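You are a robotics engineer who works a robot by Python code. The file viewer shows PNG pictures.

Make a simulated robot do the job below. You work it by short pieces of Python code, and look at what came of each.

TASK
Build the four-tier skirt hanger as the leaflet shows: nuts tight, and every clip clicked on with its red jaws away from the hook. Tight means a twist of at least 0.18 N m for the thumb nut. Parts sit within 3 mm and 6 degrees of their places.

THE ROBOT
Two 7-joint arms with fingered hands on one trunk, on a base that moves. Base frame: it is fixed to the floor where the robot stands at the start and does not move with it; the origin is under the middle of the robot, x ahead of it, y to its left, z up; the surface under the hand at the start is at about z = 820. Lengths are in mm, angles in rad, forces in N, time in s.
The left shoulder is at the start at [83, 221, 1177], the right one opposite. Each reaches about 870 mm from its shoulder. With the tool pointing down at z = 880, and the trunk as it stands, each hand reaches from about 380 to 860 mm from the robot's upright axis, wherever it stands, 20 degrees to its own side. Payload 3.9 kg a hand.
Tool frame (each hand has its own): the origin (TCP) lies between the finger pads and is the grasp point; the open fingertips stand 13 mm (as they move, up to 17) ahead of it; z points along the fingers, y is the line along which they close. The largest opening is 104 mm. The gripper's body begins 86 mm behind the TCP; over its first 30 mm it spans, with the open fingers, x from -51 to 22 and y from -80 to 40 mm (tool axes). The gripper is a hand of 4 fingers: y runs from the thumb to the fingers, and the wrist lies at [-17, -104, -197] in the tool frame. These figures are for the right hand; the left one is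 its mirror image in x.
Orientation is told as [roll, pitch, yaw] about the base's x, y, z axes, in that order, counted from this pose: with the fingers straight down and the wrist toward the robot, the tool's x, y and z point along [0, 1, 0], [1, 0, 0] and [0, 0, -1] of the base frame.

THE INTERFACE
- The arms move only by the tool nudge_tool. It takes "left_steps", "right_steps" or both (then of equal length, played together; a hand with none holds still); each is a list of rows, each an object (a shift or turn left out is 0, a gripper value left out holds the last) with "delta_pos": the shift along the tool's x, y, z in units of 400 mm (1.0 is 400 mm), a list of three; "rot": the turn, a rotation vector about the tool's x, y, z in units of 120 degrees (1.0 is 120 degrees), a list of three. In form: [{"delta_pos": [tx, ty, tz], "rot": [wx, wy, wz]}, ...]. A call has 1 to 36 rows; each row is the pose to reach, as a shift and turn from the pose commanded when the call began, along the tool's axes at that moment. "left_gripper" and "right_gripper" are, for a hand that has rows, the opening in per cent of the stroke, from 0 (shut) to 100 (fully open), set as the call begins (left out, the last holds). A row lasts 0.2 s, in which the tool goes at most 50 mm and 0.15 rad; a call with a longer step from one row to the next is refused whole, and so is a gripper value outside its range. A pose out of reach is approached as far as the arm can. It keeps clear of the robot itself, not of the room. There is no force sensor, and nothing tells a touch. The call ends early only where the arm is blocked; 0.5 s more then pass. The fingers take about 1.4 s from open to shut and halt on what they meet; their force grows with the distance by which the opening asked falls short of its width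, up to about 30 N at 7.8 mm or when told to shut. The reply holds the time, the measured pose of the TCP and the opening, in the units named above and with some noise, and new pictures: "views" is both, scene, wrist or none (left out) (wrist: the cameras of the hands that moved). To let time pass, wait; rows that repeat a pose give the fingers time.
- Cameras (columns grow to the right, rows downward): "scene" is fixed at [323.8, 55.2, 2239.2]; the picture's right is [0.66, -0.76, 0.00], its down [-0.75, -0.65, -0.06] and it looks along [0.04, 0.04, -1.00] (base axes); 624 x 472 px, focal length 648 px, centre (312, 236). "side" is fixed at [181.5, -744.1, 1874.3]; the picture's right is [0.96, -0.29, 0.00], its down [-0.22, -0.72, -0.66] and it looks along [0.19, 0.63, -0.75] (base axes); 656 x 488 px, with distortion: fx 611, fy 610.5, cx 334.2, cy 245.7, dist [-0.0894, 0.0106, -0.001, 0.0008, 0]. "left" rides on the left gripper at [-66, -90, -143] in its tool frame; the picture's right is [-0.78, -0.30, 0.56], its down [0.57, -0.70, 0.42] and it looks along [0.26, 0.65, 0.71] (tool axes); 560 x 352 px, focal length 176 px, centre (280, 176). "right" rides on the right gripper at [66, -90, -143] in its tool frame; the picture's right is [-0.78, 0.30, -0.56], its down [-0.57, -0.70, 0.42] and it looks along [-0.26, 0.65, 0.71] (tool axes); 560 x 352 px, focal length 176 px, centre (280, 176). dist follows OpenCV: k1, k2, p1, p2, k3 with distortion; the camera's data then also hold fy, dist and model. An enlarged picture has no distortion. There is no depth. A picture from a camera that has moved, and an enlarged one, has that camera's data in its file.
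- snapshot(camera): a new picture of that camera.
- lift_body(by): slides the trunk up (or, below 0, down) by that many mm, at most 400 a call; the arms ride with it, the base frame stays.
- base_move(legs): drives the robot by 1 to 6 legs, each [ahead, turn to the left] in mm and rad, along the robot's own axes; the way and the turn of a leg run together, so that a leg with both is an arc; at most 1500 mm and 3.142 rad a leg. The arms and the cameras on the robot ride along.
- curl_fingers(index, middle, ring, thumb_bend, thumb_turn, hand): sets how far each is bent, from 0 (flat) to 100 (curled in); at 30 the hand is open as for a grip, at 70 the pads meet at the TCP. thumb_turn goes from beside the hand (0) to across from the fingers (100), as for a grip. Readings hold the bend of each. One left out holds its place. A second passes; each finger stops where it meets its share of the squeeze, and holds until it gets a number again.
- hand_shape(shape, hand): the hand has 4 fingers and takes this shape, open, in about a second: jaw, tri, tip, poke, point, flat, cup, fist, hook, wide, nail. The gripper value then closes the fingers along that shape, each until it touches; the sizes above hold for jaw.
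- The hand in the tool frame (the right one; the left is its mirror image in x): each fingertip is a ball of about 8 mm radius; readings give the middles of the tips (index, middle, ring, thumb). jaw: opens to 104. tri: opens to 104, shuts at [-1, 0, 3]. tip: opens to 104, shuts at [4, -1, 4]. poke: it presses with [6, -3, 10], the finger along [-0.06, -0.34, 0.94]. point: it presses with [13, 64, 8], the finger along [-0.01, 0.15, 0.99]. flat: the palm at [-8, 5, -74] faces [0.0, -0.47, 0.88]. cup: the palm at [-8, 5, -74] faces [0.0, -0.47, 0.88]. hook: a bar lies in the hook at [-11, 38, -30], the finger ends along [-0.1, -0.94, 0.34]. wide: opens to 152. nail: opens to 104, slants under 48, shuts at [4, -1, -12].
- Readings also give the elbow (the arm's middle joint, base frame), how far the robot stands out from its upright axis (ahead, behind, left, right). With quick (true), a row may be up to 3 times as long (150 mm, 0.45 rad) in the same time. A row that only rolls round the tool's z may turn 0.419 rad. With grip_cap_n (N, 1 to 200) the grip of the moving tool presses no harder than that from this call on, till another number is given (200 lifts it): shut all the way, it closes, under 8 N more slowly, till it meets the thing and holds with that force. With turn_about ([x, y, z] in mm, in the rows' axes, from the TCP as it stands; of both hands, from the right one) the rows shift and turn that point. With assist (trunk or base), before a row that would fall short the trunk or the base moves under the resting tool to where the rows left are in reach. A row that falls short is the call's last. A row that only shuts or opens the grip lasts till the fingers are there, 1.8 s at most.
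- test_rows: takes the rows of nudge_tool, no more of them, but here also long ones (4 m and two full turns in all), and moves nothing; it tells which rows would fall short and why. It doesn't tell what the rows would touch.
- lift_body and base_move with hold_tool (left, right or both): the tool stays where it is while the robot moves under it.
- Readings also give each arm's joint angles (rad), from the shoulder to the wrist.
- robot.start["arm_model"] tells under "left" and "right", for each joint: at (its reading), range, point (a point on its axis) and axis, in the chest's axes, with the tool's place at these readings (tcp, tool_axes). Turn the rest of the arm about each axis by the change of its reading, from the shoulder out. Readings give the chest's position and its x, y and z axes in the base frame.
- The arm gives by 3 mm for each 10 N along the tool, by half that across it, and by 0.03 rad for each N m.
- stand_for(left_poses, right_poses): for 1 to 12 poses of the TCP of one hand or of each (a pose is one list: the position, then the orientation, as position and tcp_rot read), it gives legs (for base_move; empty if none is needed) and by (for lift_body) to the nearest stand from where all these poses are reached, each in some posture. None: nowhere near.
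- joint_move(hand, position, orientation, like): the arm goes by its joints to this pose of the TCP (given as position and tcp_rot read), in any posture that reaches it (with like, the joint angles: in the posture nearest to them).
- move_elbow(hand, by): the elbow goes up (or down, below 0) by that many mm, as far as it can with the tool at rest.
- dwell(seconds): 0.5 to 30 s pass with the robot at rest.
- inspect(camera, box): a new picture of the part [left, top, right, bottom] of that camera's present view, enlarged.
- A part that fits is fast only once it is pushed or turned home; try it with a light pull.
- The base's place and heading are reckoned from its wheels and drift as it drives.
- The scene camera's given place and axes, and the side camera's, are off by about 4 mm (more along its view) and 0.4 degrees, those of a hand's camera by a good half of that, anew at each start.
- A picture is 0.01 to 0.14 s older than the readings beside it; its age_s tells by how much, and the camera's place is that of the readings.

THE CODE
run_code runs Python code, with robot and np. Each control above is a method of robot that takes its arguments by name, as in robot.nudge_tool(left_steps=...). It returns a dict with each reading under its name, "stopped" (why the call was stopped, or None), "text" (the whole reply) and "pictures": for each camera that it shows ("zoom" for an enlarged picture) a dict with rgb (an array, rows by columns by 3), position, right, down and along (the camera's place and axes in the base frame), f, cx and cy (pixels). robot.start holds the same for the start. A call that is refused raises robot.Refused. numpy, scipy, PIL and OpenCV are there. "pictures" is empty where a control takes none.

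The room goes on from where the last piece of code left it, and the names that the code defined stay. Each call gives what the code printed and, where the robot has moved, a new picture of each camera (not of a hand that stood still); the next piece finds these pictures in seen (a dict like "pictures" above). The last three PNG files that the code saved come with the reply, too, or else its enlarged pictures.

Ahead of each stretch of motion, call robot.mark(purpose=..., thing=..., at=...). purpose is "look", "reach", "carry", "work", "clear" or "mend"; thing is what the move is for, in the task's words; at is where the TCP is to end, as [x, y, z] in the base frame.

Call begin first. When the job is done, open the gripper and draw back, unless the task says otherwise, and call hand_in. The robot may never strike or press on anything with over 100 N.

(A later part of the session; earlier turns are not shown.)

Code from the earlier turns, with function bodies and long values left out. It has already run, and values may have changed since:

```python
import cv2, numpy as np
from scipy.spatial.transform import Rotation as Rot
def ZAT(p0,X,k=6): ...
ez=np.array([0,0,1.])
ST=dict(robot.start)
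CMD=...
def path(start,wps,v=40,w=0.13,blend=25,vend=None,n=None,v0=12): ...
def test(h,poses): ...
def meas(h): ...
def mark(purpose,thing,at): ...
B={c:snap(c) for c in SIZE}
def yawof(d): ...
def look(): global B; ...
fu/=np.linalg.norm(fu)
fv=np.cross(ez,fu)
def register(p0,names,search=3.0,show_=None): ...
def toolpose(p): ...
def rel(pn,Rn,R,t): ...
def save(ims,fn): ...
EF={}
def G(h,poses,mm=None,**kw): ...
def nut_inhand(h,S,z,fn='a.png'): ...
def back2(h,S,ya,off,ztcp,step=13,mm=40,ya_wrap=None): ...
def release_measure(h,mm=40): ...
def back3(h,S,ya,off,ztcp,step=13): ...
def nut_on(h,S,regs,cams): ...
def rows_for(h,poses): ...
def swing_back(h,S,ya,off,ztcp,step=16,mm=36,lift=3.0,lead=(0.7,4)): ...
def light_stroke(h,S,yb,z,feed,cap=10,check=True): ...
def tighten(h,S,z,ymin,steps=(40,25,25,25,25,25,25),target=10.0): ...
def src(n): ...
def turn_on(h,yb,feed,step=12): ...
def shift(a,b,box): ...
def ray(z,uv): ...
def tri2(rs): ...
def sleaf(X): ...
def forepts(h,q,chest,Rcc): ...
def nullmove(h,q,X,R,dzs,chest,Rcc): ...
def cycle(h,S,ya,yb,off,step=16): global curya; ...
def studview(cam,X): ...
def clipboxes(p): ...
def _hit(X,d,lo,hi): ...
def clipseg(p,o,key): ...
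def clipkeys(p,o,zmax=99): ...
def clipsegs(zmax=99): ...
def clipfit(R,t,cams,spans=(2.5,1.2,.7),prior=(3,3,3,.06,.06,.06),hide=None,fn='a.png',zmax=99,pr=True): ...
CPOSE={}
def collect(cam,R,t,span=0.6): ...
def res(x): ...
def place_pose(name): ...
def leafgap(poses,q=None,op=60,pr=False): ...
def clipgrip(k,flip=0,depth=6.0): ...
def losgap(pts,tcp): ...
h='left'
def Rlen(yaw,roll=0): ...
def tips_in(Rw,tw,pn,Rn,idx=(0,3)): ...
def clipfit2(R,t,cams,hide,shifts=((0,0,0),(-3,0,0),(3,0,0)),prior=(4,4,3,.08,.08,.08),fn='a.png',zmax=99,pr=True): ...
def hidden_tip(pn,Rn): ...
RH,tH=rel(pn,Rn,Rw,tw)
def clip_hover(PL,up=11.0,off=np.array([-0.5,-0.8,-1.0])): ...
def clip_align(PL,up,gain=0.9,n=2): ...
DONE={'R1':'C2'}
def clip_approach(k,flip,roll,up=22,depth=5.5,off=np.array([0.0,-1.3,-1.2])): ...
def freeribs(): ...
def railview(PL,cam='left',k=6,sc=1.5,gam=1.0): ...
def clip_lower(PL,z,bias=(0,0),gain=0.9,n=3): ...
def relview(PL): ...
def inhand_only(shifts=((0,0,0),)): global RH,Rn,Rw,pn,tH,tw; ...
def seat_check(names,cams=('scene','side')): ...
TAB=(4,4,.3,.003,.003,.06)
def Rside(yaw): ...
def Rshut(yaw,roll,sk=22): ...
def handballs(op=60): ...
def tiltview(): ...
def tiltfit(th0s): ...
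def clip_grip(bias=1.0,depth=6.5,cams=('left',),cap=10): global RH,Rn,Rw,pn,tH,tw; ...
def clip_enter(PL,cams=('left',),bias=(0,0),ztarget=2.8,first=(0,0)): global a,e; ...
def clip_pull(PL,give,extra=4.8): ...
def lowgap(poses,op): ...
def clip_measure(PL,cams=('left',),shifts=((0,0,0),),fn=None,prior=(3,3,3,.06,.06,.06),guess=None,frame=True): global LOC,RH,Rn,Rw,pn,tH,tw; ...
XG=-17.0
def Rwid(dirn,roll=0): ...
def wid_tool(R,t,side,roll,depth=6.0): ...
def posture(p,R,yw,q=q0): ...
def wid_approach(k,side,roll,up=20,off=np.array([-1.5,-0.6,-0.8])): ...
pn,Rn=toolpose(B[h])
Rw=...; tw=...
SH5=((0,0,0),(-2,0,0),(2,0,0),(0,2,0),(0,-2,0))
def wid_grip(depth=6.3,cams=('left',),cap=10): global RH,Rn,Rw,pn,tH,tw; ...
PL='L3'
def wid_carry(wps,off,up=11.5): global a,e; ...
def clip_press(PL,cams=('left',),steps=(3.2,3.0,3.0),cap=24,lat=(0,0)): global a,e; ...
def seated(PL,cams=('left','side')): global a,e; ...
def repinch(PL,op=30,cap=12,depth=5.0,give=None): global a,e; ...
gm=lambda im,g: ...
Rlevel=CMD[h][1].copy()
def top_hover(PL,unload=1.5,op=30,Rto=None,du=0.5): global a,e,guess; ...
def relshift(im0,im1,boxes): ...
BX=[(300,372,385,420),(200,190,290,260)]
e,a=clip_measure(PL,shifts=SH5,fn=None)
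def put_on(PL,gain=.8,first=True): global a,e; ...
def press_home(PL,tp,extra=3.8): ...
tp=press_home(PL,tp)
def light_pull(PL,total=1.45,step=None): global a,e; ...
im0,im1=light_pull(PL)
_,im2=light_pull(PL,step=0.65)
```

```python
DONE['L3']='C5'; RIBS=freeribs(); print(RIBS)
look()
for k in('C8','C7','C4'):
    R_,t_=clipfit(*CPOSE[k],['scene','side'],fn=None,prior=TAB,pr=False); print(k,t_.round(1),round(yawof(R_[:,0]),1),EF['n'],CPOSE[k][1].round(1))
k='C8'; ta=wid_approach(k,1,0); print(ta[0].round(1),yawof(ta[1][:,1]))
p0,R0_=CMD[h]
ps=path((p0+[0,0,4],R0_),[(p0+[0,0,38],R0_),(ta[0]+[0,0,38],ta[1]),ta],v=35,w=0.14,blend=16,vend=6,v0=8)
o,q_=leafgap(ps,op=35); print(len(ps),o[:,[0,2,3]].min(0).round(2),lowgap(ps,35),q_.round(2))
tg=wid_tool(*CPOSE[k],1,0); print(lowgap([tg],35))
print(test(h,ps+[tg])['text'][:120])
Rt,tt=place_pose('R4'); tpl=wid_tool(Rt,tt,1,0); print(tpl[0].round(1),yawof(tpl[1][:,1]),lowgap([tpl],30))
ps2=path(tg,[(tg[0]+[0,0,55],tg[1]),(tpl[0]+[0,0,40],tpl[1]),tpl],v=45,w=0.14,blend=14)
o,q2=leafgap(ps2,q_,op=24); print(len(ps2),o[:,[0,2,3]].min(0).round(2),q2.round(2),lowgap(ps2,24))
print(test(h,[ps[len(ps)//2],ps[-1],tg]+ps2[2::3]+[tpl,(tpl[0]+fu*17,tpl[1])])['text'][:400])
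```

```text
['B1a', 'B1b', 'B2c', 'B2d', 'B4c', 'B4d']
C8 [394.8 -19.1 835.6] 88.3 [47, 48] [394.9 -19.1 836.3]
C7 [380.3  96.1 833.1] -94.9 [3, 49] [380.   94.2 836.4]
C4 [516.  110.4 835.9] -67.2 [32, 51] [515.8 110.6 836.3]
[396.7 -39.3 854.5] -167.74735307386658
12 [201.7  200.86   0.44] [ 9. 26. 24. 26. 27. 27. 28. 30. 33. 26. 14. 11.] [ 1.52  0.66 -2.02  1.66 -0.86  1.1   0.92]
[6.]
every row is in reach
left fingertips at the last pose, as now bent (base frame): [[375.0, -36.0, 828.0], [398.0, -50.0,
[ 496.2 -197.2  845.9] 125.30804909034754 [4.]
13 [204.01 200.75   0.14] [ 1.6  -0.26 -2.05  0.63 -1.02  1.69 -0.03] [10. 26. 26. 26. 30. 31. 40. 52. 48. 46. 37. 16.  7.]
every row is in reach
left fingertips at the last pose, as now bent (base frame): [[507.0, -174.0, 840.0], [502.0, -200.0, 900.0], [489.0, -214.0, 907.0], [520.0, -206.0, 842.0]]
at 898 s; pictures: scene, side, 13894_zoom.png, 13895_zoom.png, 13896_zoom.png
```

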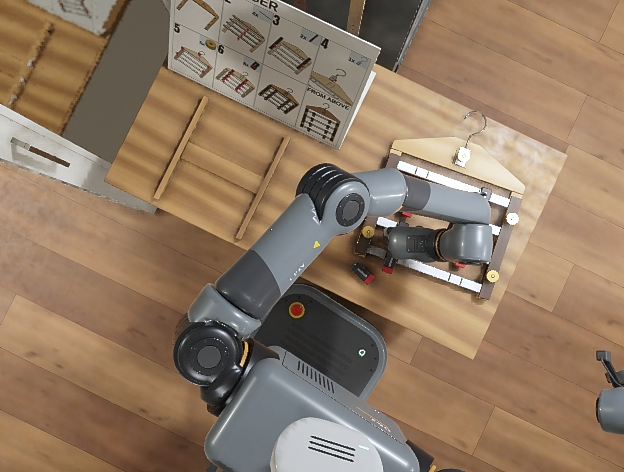

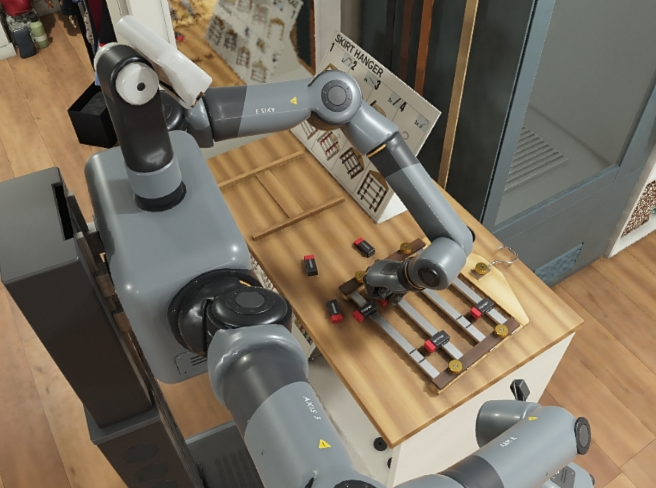

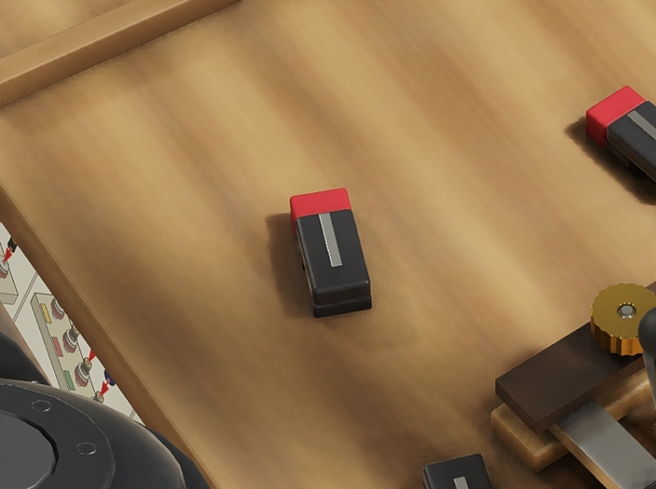

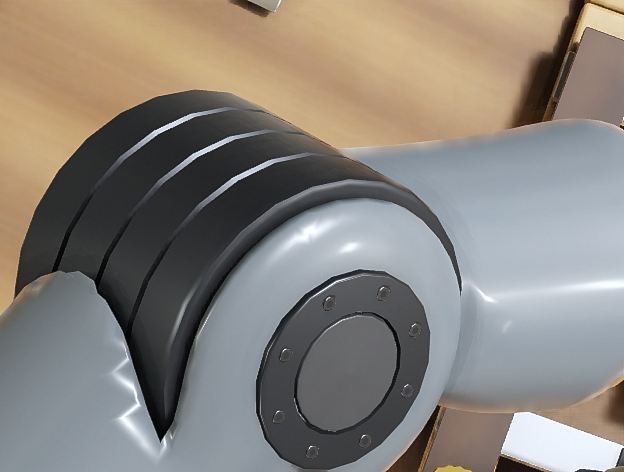

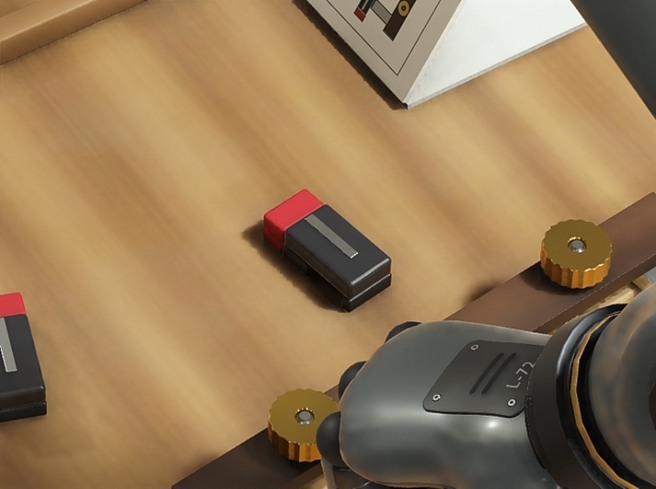

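```python
mark('clear','clip',p0+[0,0,30])
G(h,[(p0-[0,0,1.2],R0_),(p0-[0,0,1.0],R0_),(p0+[0,0,4],R0_),(p0+[0,0,14],R0_)],30,grip_cap_n=200,pr=False)
mark('reach','clip',tg[0])
p1,_=CMD[h]
ps=path((p1,R0_),[(p0+[0,0,40],R0_),(ta[0]+[0,0,38],ta[1]),ta],v=35,w=0.14,blend=16,vend=6,v0=14)
print(lowgap(ps,34))
G(h,ps+[ps[-1]],34,pr=False)
look(); pn,Rn=toolpose(B[h]); Rw,tw=clipfit2(*CPOSE[k],[h],hidden_tip(pn,Rn),shifts=SH5,prior=TAB); ims=list(EF['ims'])
print(tw.round(1),yawof(Rw[:,0]),tips_in(Rw,tw,pn,Rn).round(1).tolist(),ST['left_opening'])
ims+=seat_check(['L3','L2','L4'])
save(ims[:5],'a.png')
```

```text
[21. 26. 25. 28. 28. 29. 29. 31. 33. 25. 14. 11.]
 edgefit: 45 edges, inliers [45], rms 0.10
[395.7 -19.5 833.6] 88.59628059803423 [[-17.8, -25.2, -14.6], [-15.4, 23.7, -15.9]] 29.3
L3 [-0.61 -1.08  1.78] [ 0.9 -0.2  0.1] [2, 52]
L2 [ 0.41 -0.1   0.06] [ 0.9 -0.2 -1.8] [10, 52]
L4 [0.32 0.03 0.09] [1.  0.3 0.4] [17, 52]
at 902 s; pictures: scene, left, side
```

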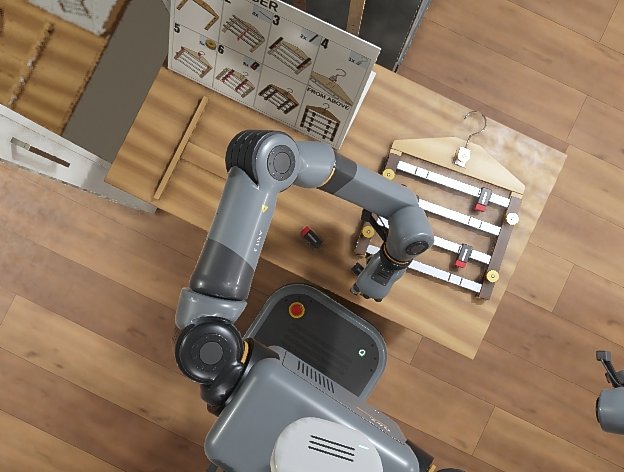

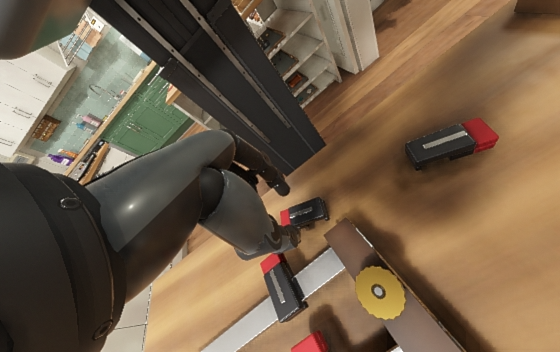

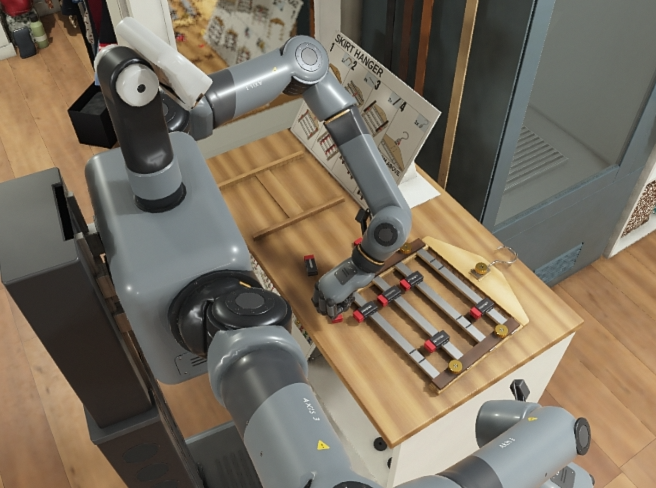

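```python
print((meas(h)[0]-CMD[h][0]).round(1),(pn-CMD[h][0]).round(1))
for i in range(2):
    look(); pn,Rn=toolpose(B[h]); print((pn-CMD[h][0]).round(1),ST['left_opening'])
    R4_,t4_=clipfit2(*place_pose('L4'),[h],hidden_tip(pn,Rn),shifts=SH5,prior=TAB,fn=None); print('L4',(t4_-place_pose('L4')[1]).round(1),EF['n']); ims=list(EF['ims'])
    Rw,tw=clipfit2(*CPOSE[k],[h],hidden_tip(pn,Rn),shifts=SH5,prior=TAB,fn=None); print('C8',(tw-CPOSE[k][1]).round(1),tips_in(Rw,tw,pn,Rn).round(1).tolist()); ims+=EF['ims']
save(ims+[railview('L3','side',sc=2.5)],'a.png')
```

```text
[-2.1 -2.3 -0.5] [-2.4 -1.3 -0.8]
[-2.4 -1.3 -0.8] 29.3
 edgefit: 14 edges, inliers [14], rms 0.07
L4 [ 1.5  0.7 -0. ] [14]
 edgefit: 45 edges, inliers [45], rms 0.10
C8 [ 0.8 -0.4 -2.7] [[-17.8, -25.2, -14.6], [-15.4, 23.7, -15.9]]
[-2.4 -1.3 -0.8] 29.3
 edgefit: 14 edges, inliers [14], rms 0.07
L4 [ 1.5  0.7 -0. ] [14]
 edgefit: 45 edges, inliers [45], rms 0.10
C8 [ 0.8 -0.4 -2.7] [[-17.8, -25.2, -14.6], [-15.4, 23.7, -15.9]]
at 902 s; pictures: a.png
```

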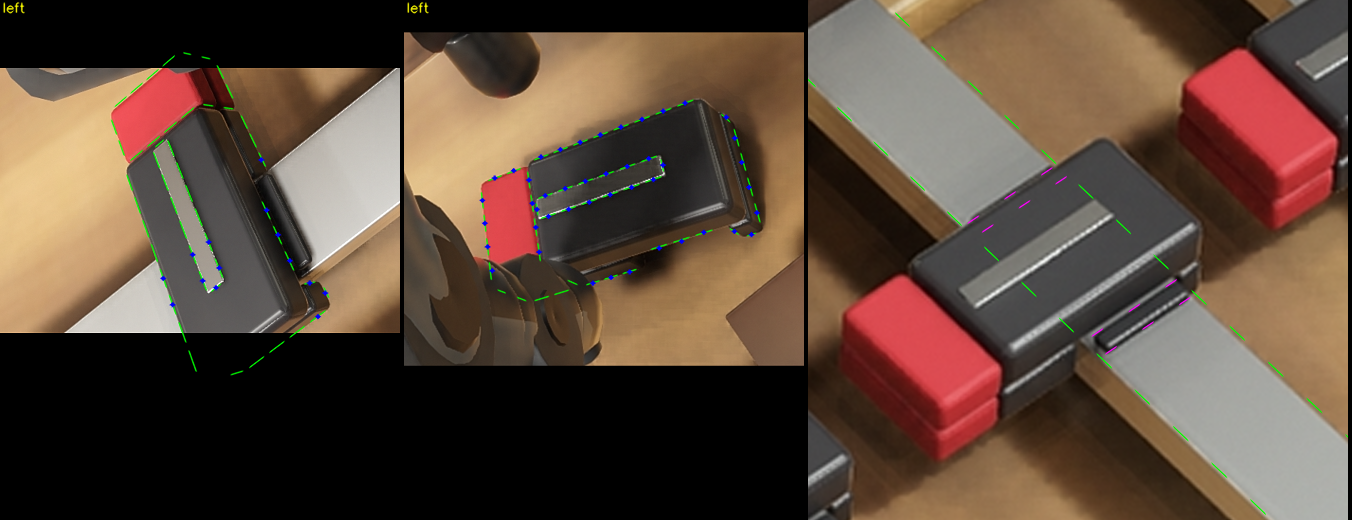

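```python
tp=tips_in(Rw,tw,pn,Rn); d=Rw@(np.array([XG-0.5,0,3.8])-tp.mean(0)); p,R=CMD[h]; print(d.round(1))
G(h,[(p+d*[s1,s1,s2],R) for s1,s2 in((.7,.25),(1,.6),(1,.88),(1,1))],pr=False)
look(); pn,Rn=toolpose(B[h]); Rw,tw=clipfit2(Rw,tw,[h],hidden_tip(pn,Rn),shifts=SH5,prior=TAB,fn=None); tp=tips_in(Rw,tw,pn,Rn); print(tw.round(1),' open tips',tp.round(1).tolist(),EF['n'],(meas(h)[0]-CMD[h][0]).round(1),(pn-CMD[h][0]).round(1)); ims=list(EF['ims'])
print('abs tips',tips_in(*CPOSE[k],pn,Rn).round(1).tolist())
gm=lambda im,g:(255*(im/255.)**g).astype(np.uint8)
save(ims+[gm(ZAT(B['side'],tw,k=6)['rgb'],.6),gm(ZAT(B[h],tw,k=4)['rgb'],.6)],'a.png')
```

```text
[  0.8  -0.9 -19.1]
 edgefit: 49 edges, inliers [49], rms 0.07
[396.7 -19.1 836.3]  open tips [[-18.2, -23.8, 5.3], [-15.7, 25.0, 4.0]] [49] [-2.1  0.3 -0.1] [-0.9 -0.4  1. ]
abs tips [[-18.2, -22.1, 5.4], [-15.6, 26.8, 4.1]]
at 903 s; pictures: scene, left, side, a.png
```

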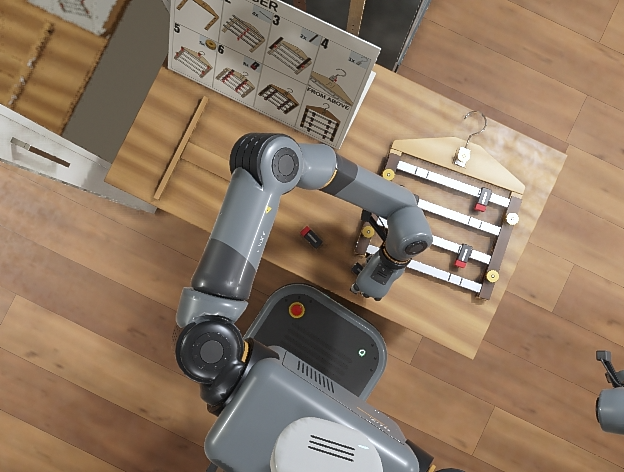

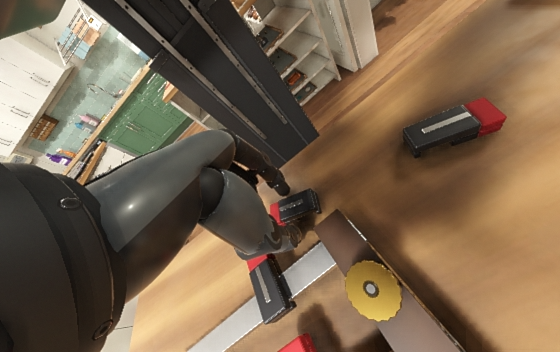

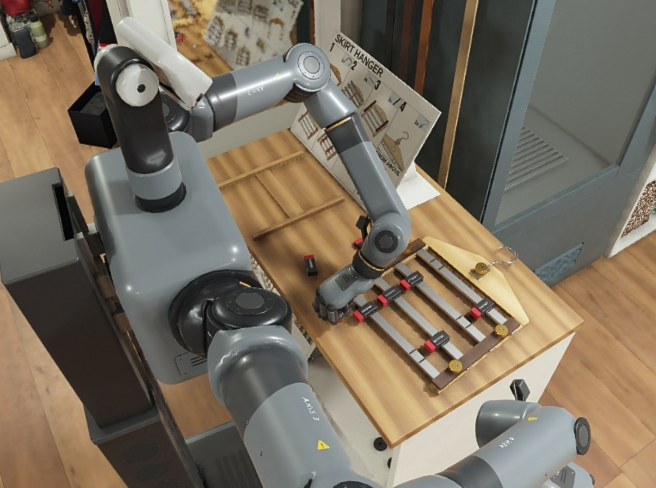

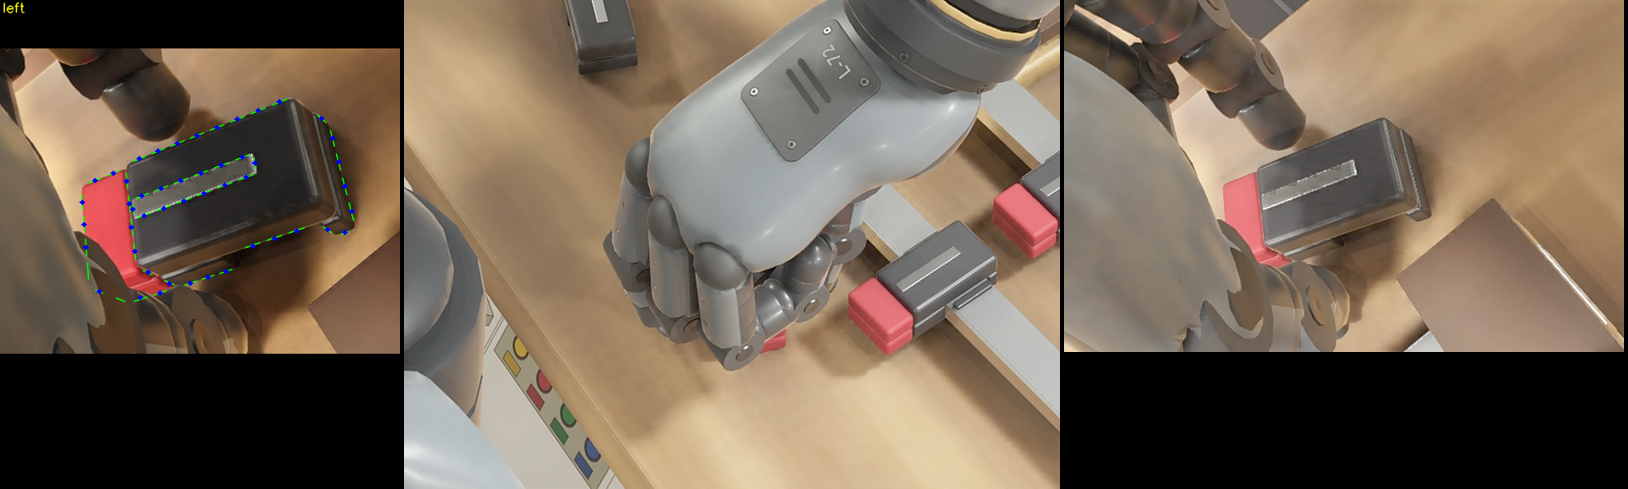

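```python
PL='R4'
def wid_close(depth=6.3,cap=10,cams=('left',),lift=(3,10)):
    global Rw,tw,RH,tH,pn,Rn
    tp=tips_in(Rw,tw,pn,Rn); p,R=CMD[h]; d=Rw@(np.array([XG,0,depth])-tp.mean(0))*0.8
    G(h,[(p+d,R)]*4,0,grip_cap_n=cap,pr=False)
    look(); pn,Rn=toolpose(B[h]); tp=tips_in(Rw,tw,pn,Rn); t0=tw+Rw[:,1]*tp[:,1].mean()
    Rw,tw=clipfit2(Rw,t0,list(cams),hidden_tip(pn,Rn),shifts=SH5,fn=None); RH,tH=rel(pn,Rn,Rw,tw); ims=list(EF['ims'])
    print(' held',tw.round(1),'yaw %.1f'%yawof(Rw[:,0]),'tilt',np.degrees(Rw[:2,2]).round(1),tips_in(Rw,tw,pn,Rn).round(1).tolist(),ST['left_opening'],tH.round(1))
    mark('carry','clip',clip_hover(PL,0)[0]); p,R=CMD[h]; G(h,[(p+[0,0,z],R) for z in lift],pr=False)
    inhand_only(SH5); tp=tips_in(Rw,tw,pn,Rn); print(' lifted',tH.round(1),'yaw %.1f'%yawof(Rw[:,0]),'tilt',np.degrees(Rw[:2,2]).round(1),tp.round(1).tolist(),ST['left_opening'],EF['n']); save(ims+EF['ims'],'a.png')
wid_close()
```

```text
edgefit: 42 edges, inliers [42], rms 0.09
 held [399.8 -17.9 836.6] yaw 85.5 tilt [ 0.4 -0.6] [[-17.8, -16.0, 6.5], [-17.9, 17.0, 4.3]] 17.1 [-20.3  -7.9  -2.1]
 lifted [-20.3  -7.6  -1.9] yaw 85.5 tilt [ 0.6 -0.7] [[-17.8, -15.8, 6.3], [-17.8, 17.2, 4.3]] 16.9 [42]
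at 906 s; pictures: scene, left, side, a.png
```

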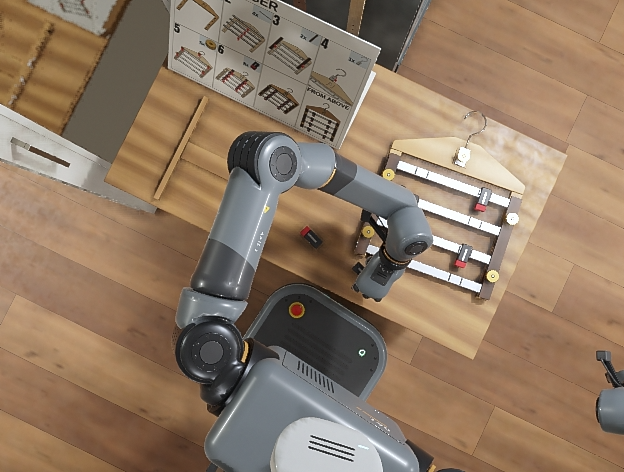

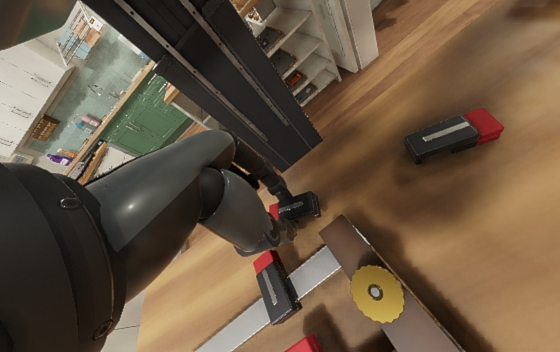

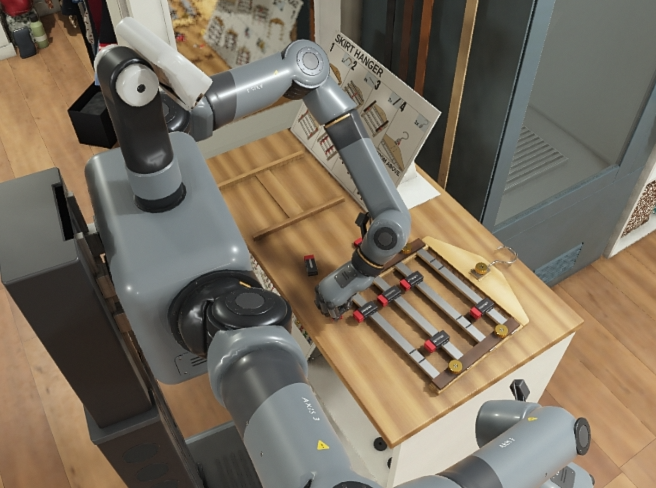

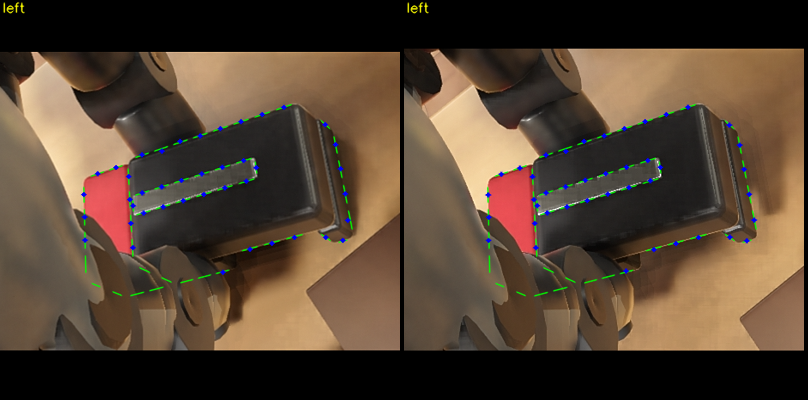

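```python
wid_carry(lambda p0,R0_,th:[(p0+[0,0,42],R0_),(np.r_[th[0][:2]*.85+p0[:2]*.15,p0[2]+44],th[1])],off=(-2.3,-0.6,-0.2),up=12.0)
```

```text
13 leaf 206.0 203.0 margin 0.17 [ 1.63 -0.23 -2.04  0.67 -0.99  1.7   0.03] [13. 27. 24. 24. 28. 28. 34. 45. 52. 50. 39. 23. 16.]
t=908.8 left [ 493.  -196.5  859.3] rpy [ -0.86  -0.57 127.6 ] | meas-cmd [-3.72 -1.9   0.7 ] mrad [ 0.69 -1.55 -3.94] | open 16.4
 reg [-1.61 -1.62  0.66] [-1.15 -1.84 -0.53] res [0.09 0.03 0.11]
 edgefit: 43 edges, inliers [42], rms 0.08
 clip-place (u,v,z) [-1.02  0.   12.52] rot [ 0.8 -0.5  1.2] own rib 1 [-0.   -0.09] | in hand [-20.8  -7.3  -1.7] | tcp-cmd [-3.4 -1.4  0.6] op 16.4 | frame [580.1 -86.4] 21.31
['B2c', 'B2d', 'B4d'] [[-17.8, -15.6, 6.1], [-17.3, 16.9, 4.8]]
at 909 s; pictures: scene, left, side, a.png
```

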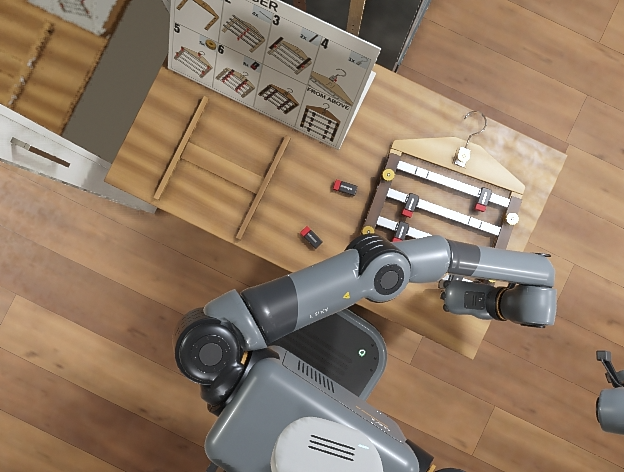

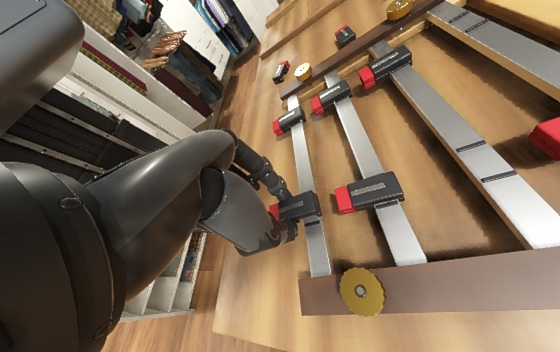

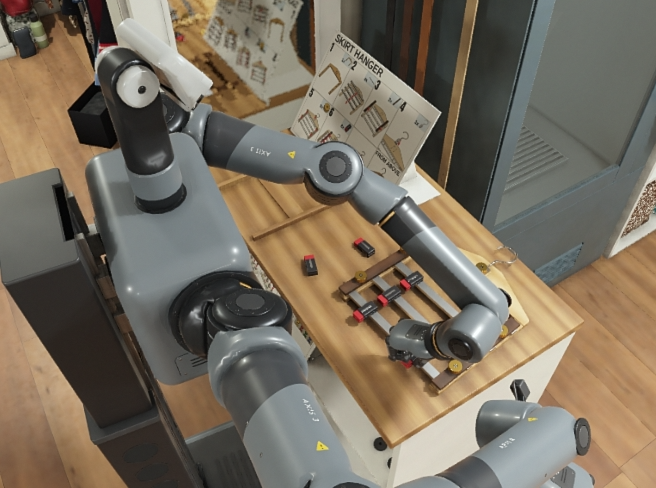

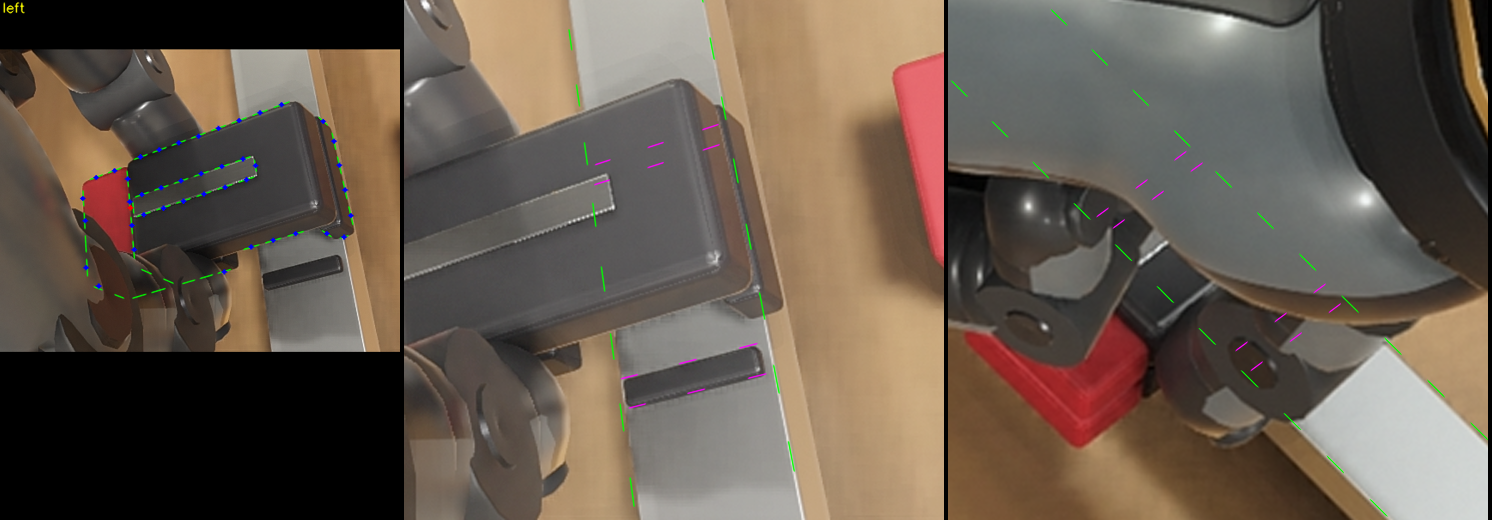

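```python
ok=put_on(PL,gain=.75)
```

```text
reg [-1.72 -0.61  0.23] [-1.08 -1.51  0.94] res [0.13 0.07 0.1 ]
 edgefit: 44 edges, inliers [44], rms 0.11
 clip-place (u,v,z) [0.25 0.52 9.22] rot [ 0.  -0.4  0.1] own rib 1 [-0.   -0.11] | in hand [-20.7  -7.2  -1.5] | tcp-cmd [-2.9 -0.7  0.1] op 16.3 | frame [580.1 -86.4] 21.32
 reg [-2.21 -0.19  0.42] [-0.61 -1.48  0.35] res [0.09 0.05 0.12]
 edgefit: 42 edges, inliers [42], rms 0.06
 clip-place (u,v,z) [ 0.59 -0.18  6.51] rot [0.1 0.3 0.5] own rib 1 [-0.   -0.12] | in hand [-20.8  -7.2  -1.7] | tcp-cmd [-2.4 -1.1  0.4] op 16.3 | frame [580.1 -86.4] 21.34
 reg [-1.16 -0.65  0.95] [-0.04 -1.8   0.53] res [0.09 0.06 0.2 ]
 edgefit: 21 edges, inliers [21], rms 0.19
 clip-place (u,v,z) [-3.35  1.67 -1.19] rot [-4.6  6.9  2.8] own rib 1 [-0.   -0.12] | in hand [-19.3  -5.3   1.9] | tcp-cmd [-4.2 -1.5  1.9] op 16.3 | frame [580.2 -86.3] 21.32
 tips [[-14.4, -14.2, 1.7], [-16.2, 16.5, 3.8]] [-2.7 -0.7  0.1]
at 911 s; pictures: scene, left, side, a.png
```

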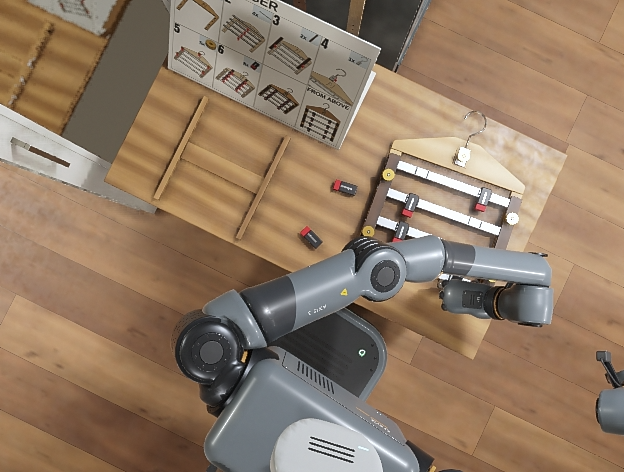

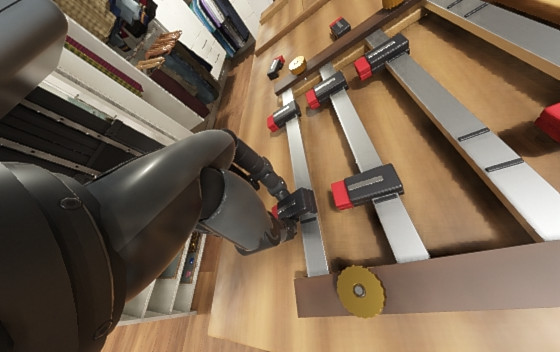

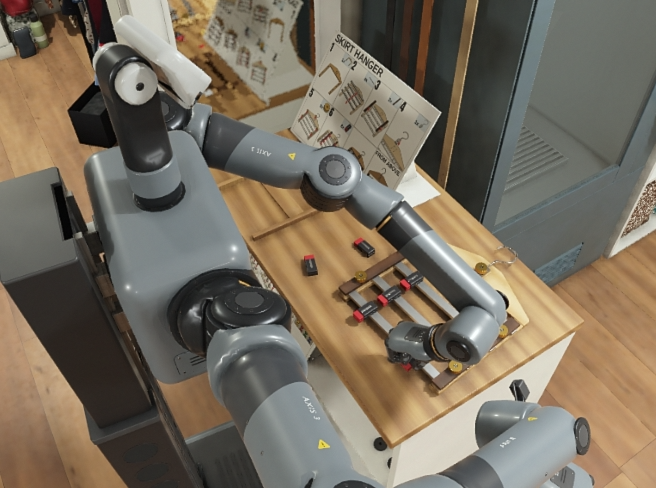

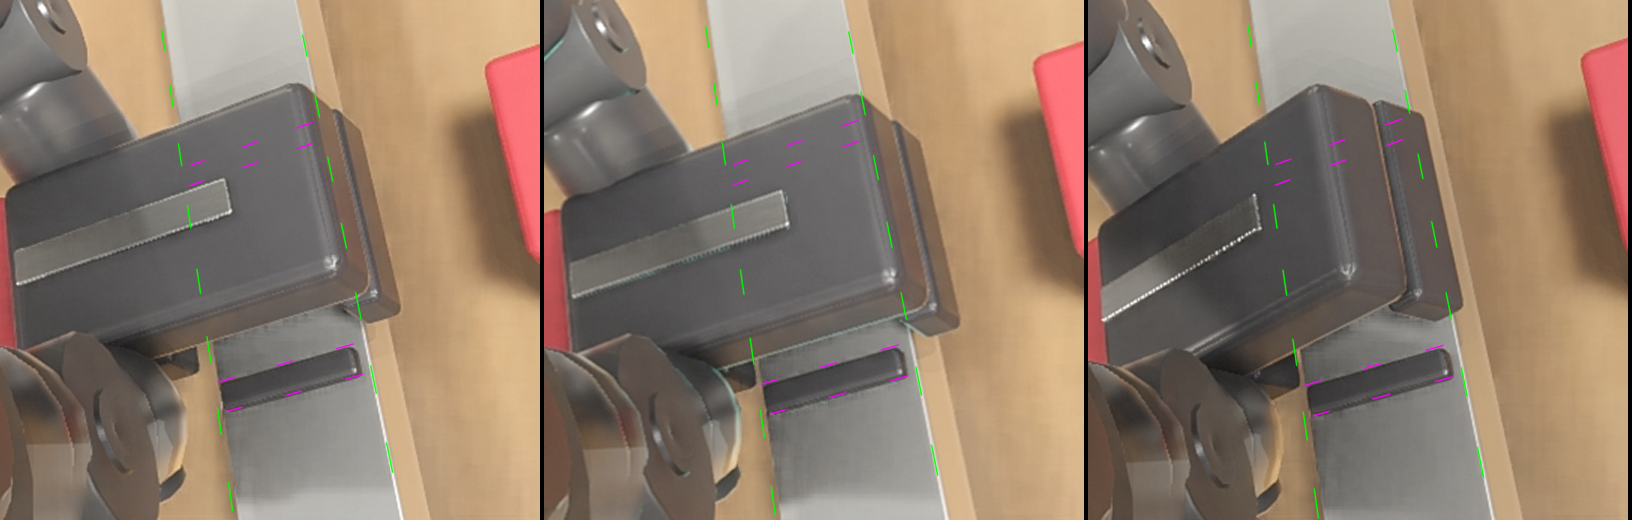

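```python
Rt,tt=place_pose(PL)
look(); pn,Rn=register(B[h],RIBS,3.0)
tipsW=pn+np.array(ST['left_fingertips'])[[0,3]]@Rn.T; c=tipsW.mean(0)
res=[]
for ang in(-10,-15,-20,-25):
    Rg=Rot.from_rotvec(fv*np.radians(ang)).as_matrix()@Rt; t0=c-Rg@np.array([-17.5,0.6,5.4])
    R_,t_=clipfit2(Rg,t0,[h],hidden_tip(pn,Rn),shifts=SH5,fn=None,pr=False)
    res.append((EF['n'][0],R_,t_,list(EF['ims']))); print(ang,EF['n'],((t_-tt)@np.c_[fu,fv,ez]).round(2),np.degrees(Rot.from_matrix(R_@Rt.T).as_rotvec()@np.c_[fu,fv,ez]).round(1))
_,Rw,tw,ims=max(res,key=lambda r:r[0]); RH,tH=rel(pn,Rn,Rw,tw); print(tips_in(Rw,tw,pn,Rn).round(1).tolist(),(pn-CMD[h][0]).round(1))
for nm,x,z in(('lip inner bottom',9.53,15.54),('lip outer bottom',13.85,15.54),('block inner bottom',-9.53,15.54),('block inner top',-9.53,7.74),('red bottom',-36,15)):
    print(nm,((tw+Rw@np.array([x,0,z])-np.r_[tt[:2],840.8])@np.c_[fu,fv,ez]).round(1))
save(ims+[railview(PL,'side',sc=2.5,gam=.7)],'a.png')
```

```text
reg [-1.16 -0.65  0.95] [-0.04 -1.8   0.52] res [0.09 0.06 0.2 ]
-10 [42] [-4.98 -0.2   8.9 ] [  0.5 -19.3   0.3]
-15 [42] [-4.96 -0.22  8.94] [  0.5 -19.3   0.3]
-20 [42] [-4.96 -0.21  8.92] [  0.5 -19.3   0.3]
-25 [42] [-4.97 -0.22  8.93] [  0.5 -19.3   0.3]
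[[-16.4, -15.2, 6.2], [-16.8, 15.5, 5.2]] [-4.2 -1.5  1.9]
lip inner bottom [ 9.1 -0.   5.1]
lip outer bottom [13.2 -0.   6.5]
block inner bottom [-8.8 -0.1 -1.2]
block inner top [-11.4  -0.2   6.2]
red bottom [-34.   -0.2  -9.4]
at 911 s; pictures: a.png
```

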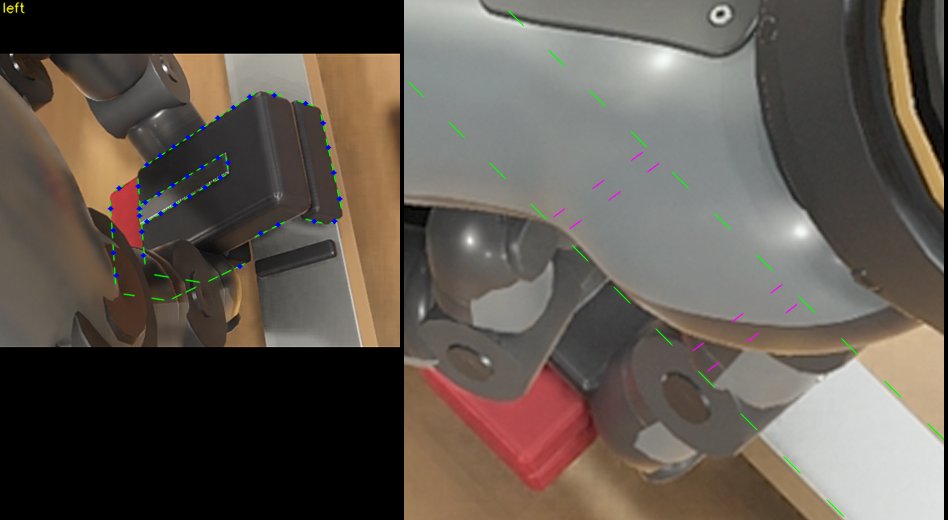

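```python
mark('mend','clip',CMD[h][0]-[0,0,2])
def slotpts():
    Rt,tt=place_pose(PL); o=np.r_[tt[:2],840.8]; M=np.c_[fu,fv,ez]
    print('   lip inner bottom',((tw+Rw@np.array([9.53,0,15.54])-o)@M).round(1),'block inner bottom',((tw+Rw@np.array([-9.53,0,15.54])-o)@M).round(1),'tips',tips_in(Rw,tw,pn,Rn).round(1).tolist(),EF['n'])
p,R=CMD[h]; G(h,[(p-fu*2.2,R),(p-fu*2.6-[0,0,1.2],R)],pr=False)
e,a=clip_measure(PL,shifts=SH5,fn=None); slotpts(); save(list(EF['ims'])+[railview(PL,gam=.7)],'a.png')
```

```text
reg [-1.45 -0.12 -0.25] [-0.6  -1.42  0.89] res [0.09 0.05 0.11]
 edgefit: 42 edges, inliers [42], rms 0.05
 clip-place (u,v,z) [-4.93  0.24  3.65] rot [  0.4 -15.4  -0.1] own rib 1 [-0.   -0.11] | in hand [-18.4  -7.   -6.5] | tcp-cmd [-3.1 -0.5 -0.4] op 15.9 | frame [580.1 -86.3] 21.32
   lip inner bottom [ 8.4  0.3 -1.1] block inner bottom [-10.    0.4  -6.1] tips [[-16.7, -15.2, 5.2], [-17.0, 15.9, 5.6]] [42]
at 912 s; pictures: scene, left, side, a.png
```

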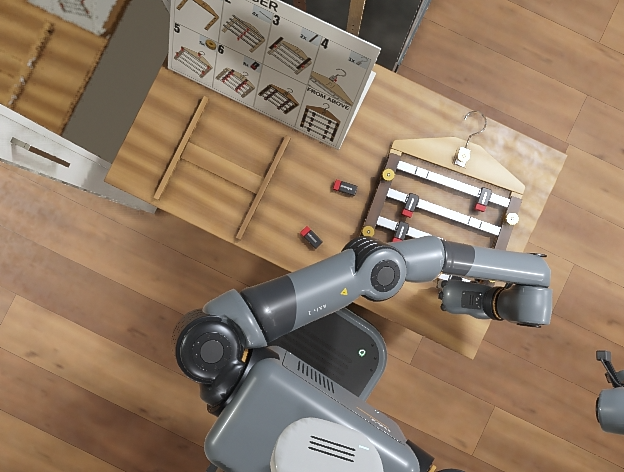

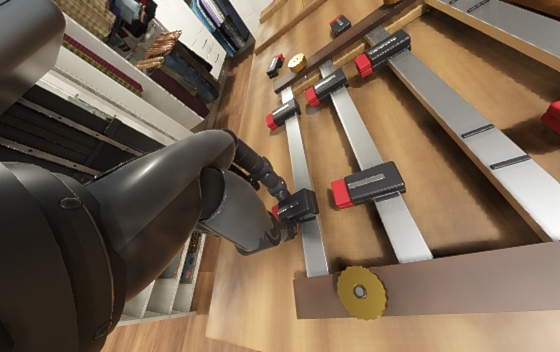

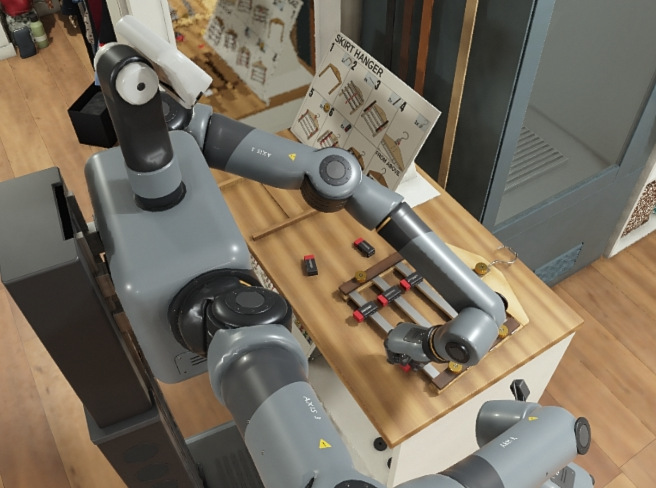

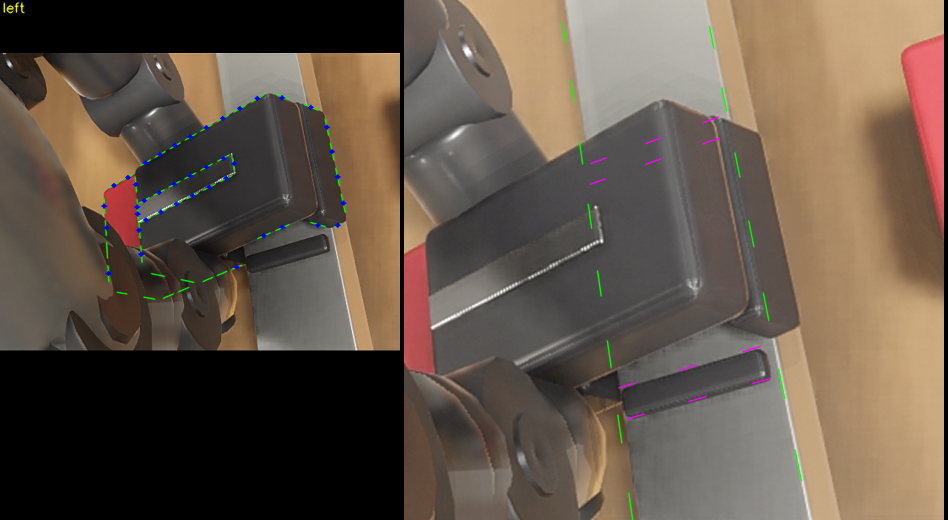

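```python
p,R=CMD[h]; G(h,[(p+fu*1.8+[0,0,0.5],R),(p+fu*3.2+[0,0,1.8],R),(p+fu*3.8+[0,0,2.7],R)],pr=False)
look(); pn,Rn=register(B[h],RIBS,3.0)
def refit_tilt(angs=(0,-5,-10,-15)):
    global Rw,tw,RH,tH,pn,Rn,e,a
    Rt,tt=place_pose(PL); c=(pn+np.array(ST['left_fingertips'])[[0,3]]@Rn.T).mean(0); res=[]
    for ang in angs:
        Rg=Rot.from_rotvec(fv*np.radians(ang)).as_matrix()@Rt; t0=c-Rg@np.array([-17.2,0.4,5.4])
        R_,t_=clipfit2(Rg,t0,[h],hidden_tip(pn,Rn),shifts=SH5,fn=None,pr=False); res.append((EF['n'][0],R_,t_,list(EF['ims'])))
    n_,Rw,tw,ims=max(res,key=lambda r:r[0]); RH,tH=rel(pn,Rn,Rw,tw)
    e=(tw-tt)@np.c_[fu,fv,ez]; a=np.degrees(Rot.from_matrix(Rw@Rt.T).as_rotvec()@np.c_[fu,fv,ez]); print(n_,e.round(2),a.round(1),'tcp-cmd',(pn-CMD[h][0]).round(1)); return ims
ims=refit_tilt(); slotpts(); save(ims+[railview(PL,gam=.7)],'a.png')
```

```text
reg [-1.99 -1.57 -0.54] [-1.39 -1.33  0.87] res [0.09 0.04 0.03]
43 [ 0.05 -0.14  2.57] [-0.4 -1.5 -0.2] tcp-cmd [-3.7 -1.1 -0.3]
   lip inner bottom [10.  -0.3 -5. ] block inner bottom [-9.1 -0.2 -5.5] tips [[-17.8, -15.7, 6.3], [-16.9, 15.6, 4.3]] [42]
at 913 s; pictures: scene, left, side, a.png
```

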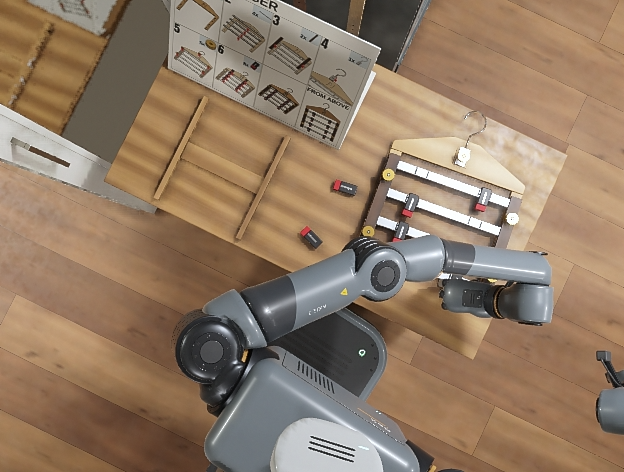

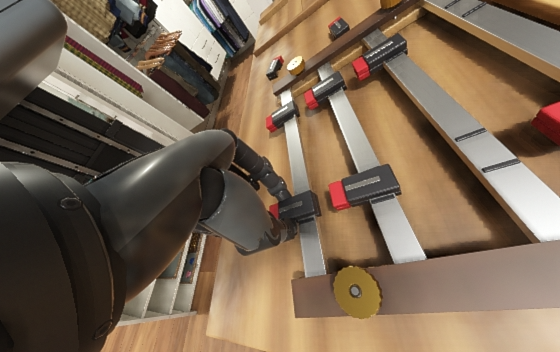

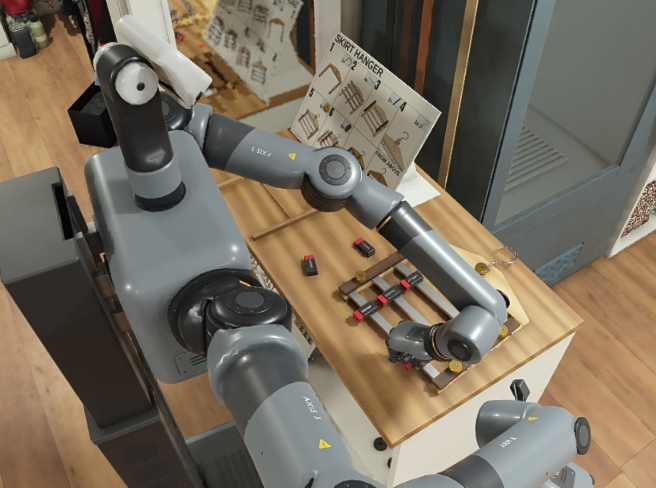

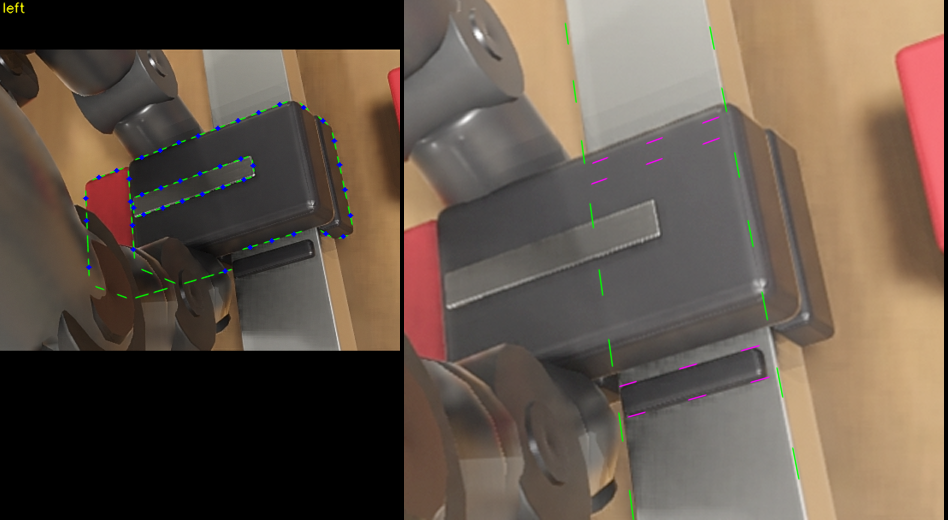

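```python
p,R=CMD[h]; G(h,[(p-fu*0.8-[0,0,1.1],R)],pr=False)
e,a=clip_measure(PL,fn=None); slotpts()
assert abs(a[1])<5 and e[2]<2.8
tp=top_hover(PL,unload=0.6,du=1.2,op=28)
save([railview(PL,gam=.7),railview(PL,'side',sc=2.5)],'a.png')
```

```text
reg [-1.51  0.09 -0.3 ] [-0.04 -0.89 -0.32] res [0.15 0.09 0.21]
 edgefit: 44 edges, inliers [44], rms 0.07
 clip-place (u,v,z) [-0.57  0.1   2.08] rot [-1.5 -2.9 -1.3] own rib 1 [-0.   -0.21] | in hand [-19.8  -7.   -3.1] | tcp-cmd [-2.8 -1.  -0.2] op 16.0 | frame [580.1 -86.3] 21.31
   lip inner bottom [ 9.7 -0.5 -5.2] block inner bottom [-9.3 -0.1 -6.2] tips [[-17.6, -15.0, 6.1], [-17.8, 15.1, 4.4]] [44]
 reg [-1.97 -1.1  -0.38] [-0.18 -1.49  1.24] res [0.05 0.04]
 edgefit: 54 edges, inliers [19, 35], rms 0.09
 clip-place (u,v,z) [-0.15 -0.08  1.41] rot [ 2.2 -3.3 -0.6] own rib 0 [0. 0.] | in hand [-1.3 -1.9 15.4] | tcp-cmd [-3.  -0.8 -1.3] op 8.6 | frame [580.1 -86.3] 21.33
 tips over place [[1.9, -11.8, -12.7], [1.6, 11.6, -13.7]] [[-6.4, 9.0, 4.1], [10.7, -3.2, -45.7], [30.1, -6.3, -53.3], [0.1, -13.4, 3.0]]
at 916 s; pictures: scene, left, side, a.png
```

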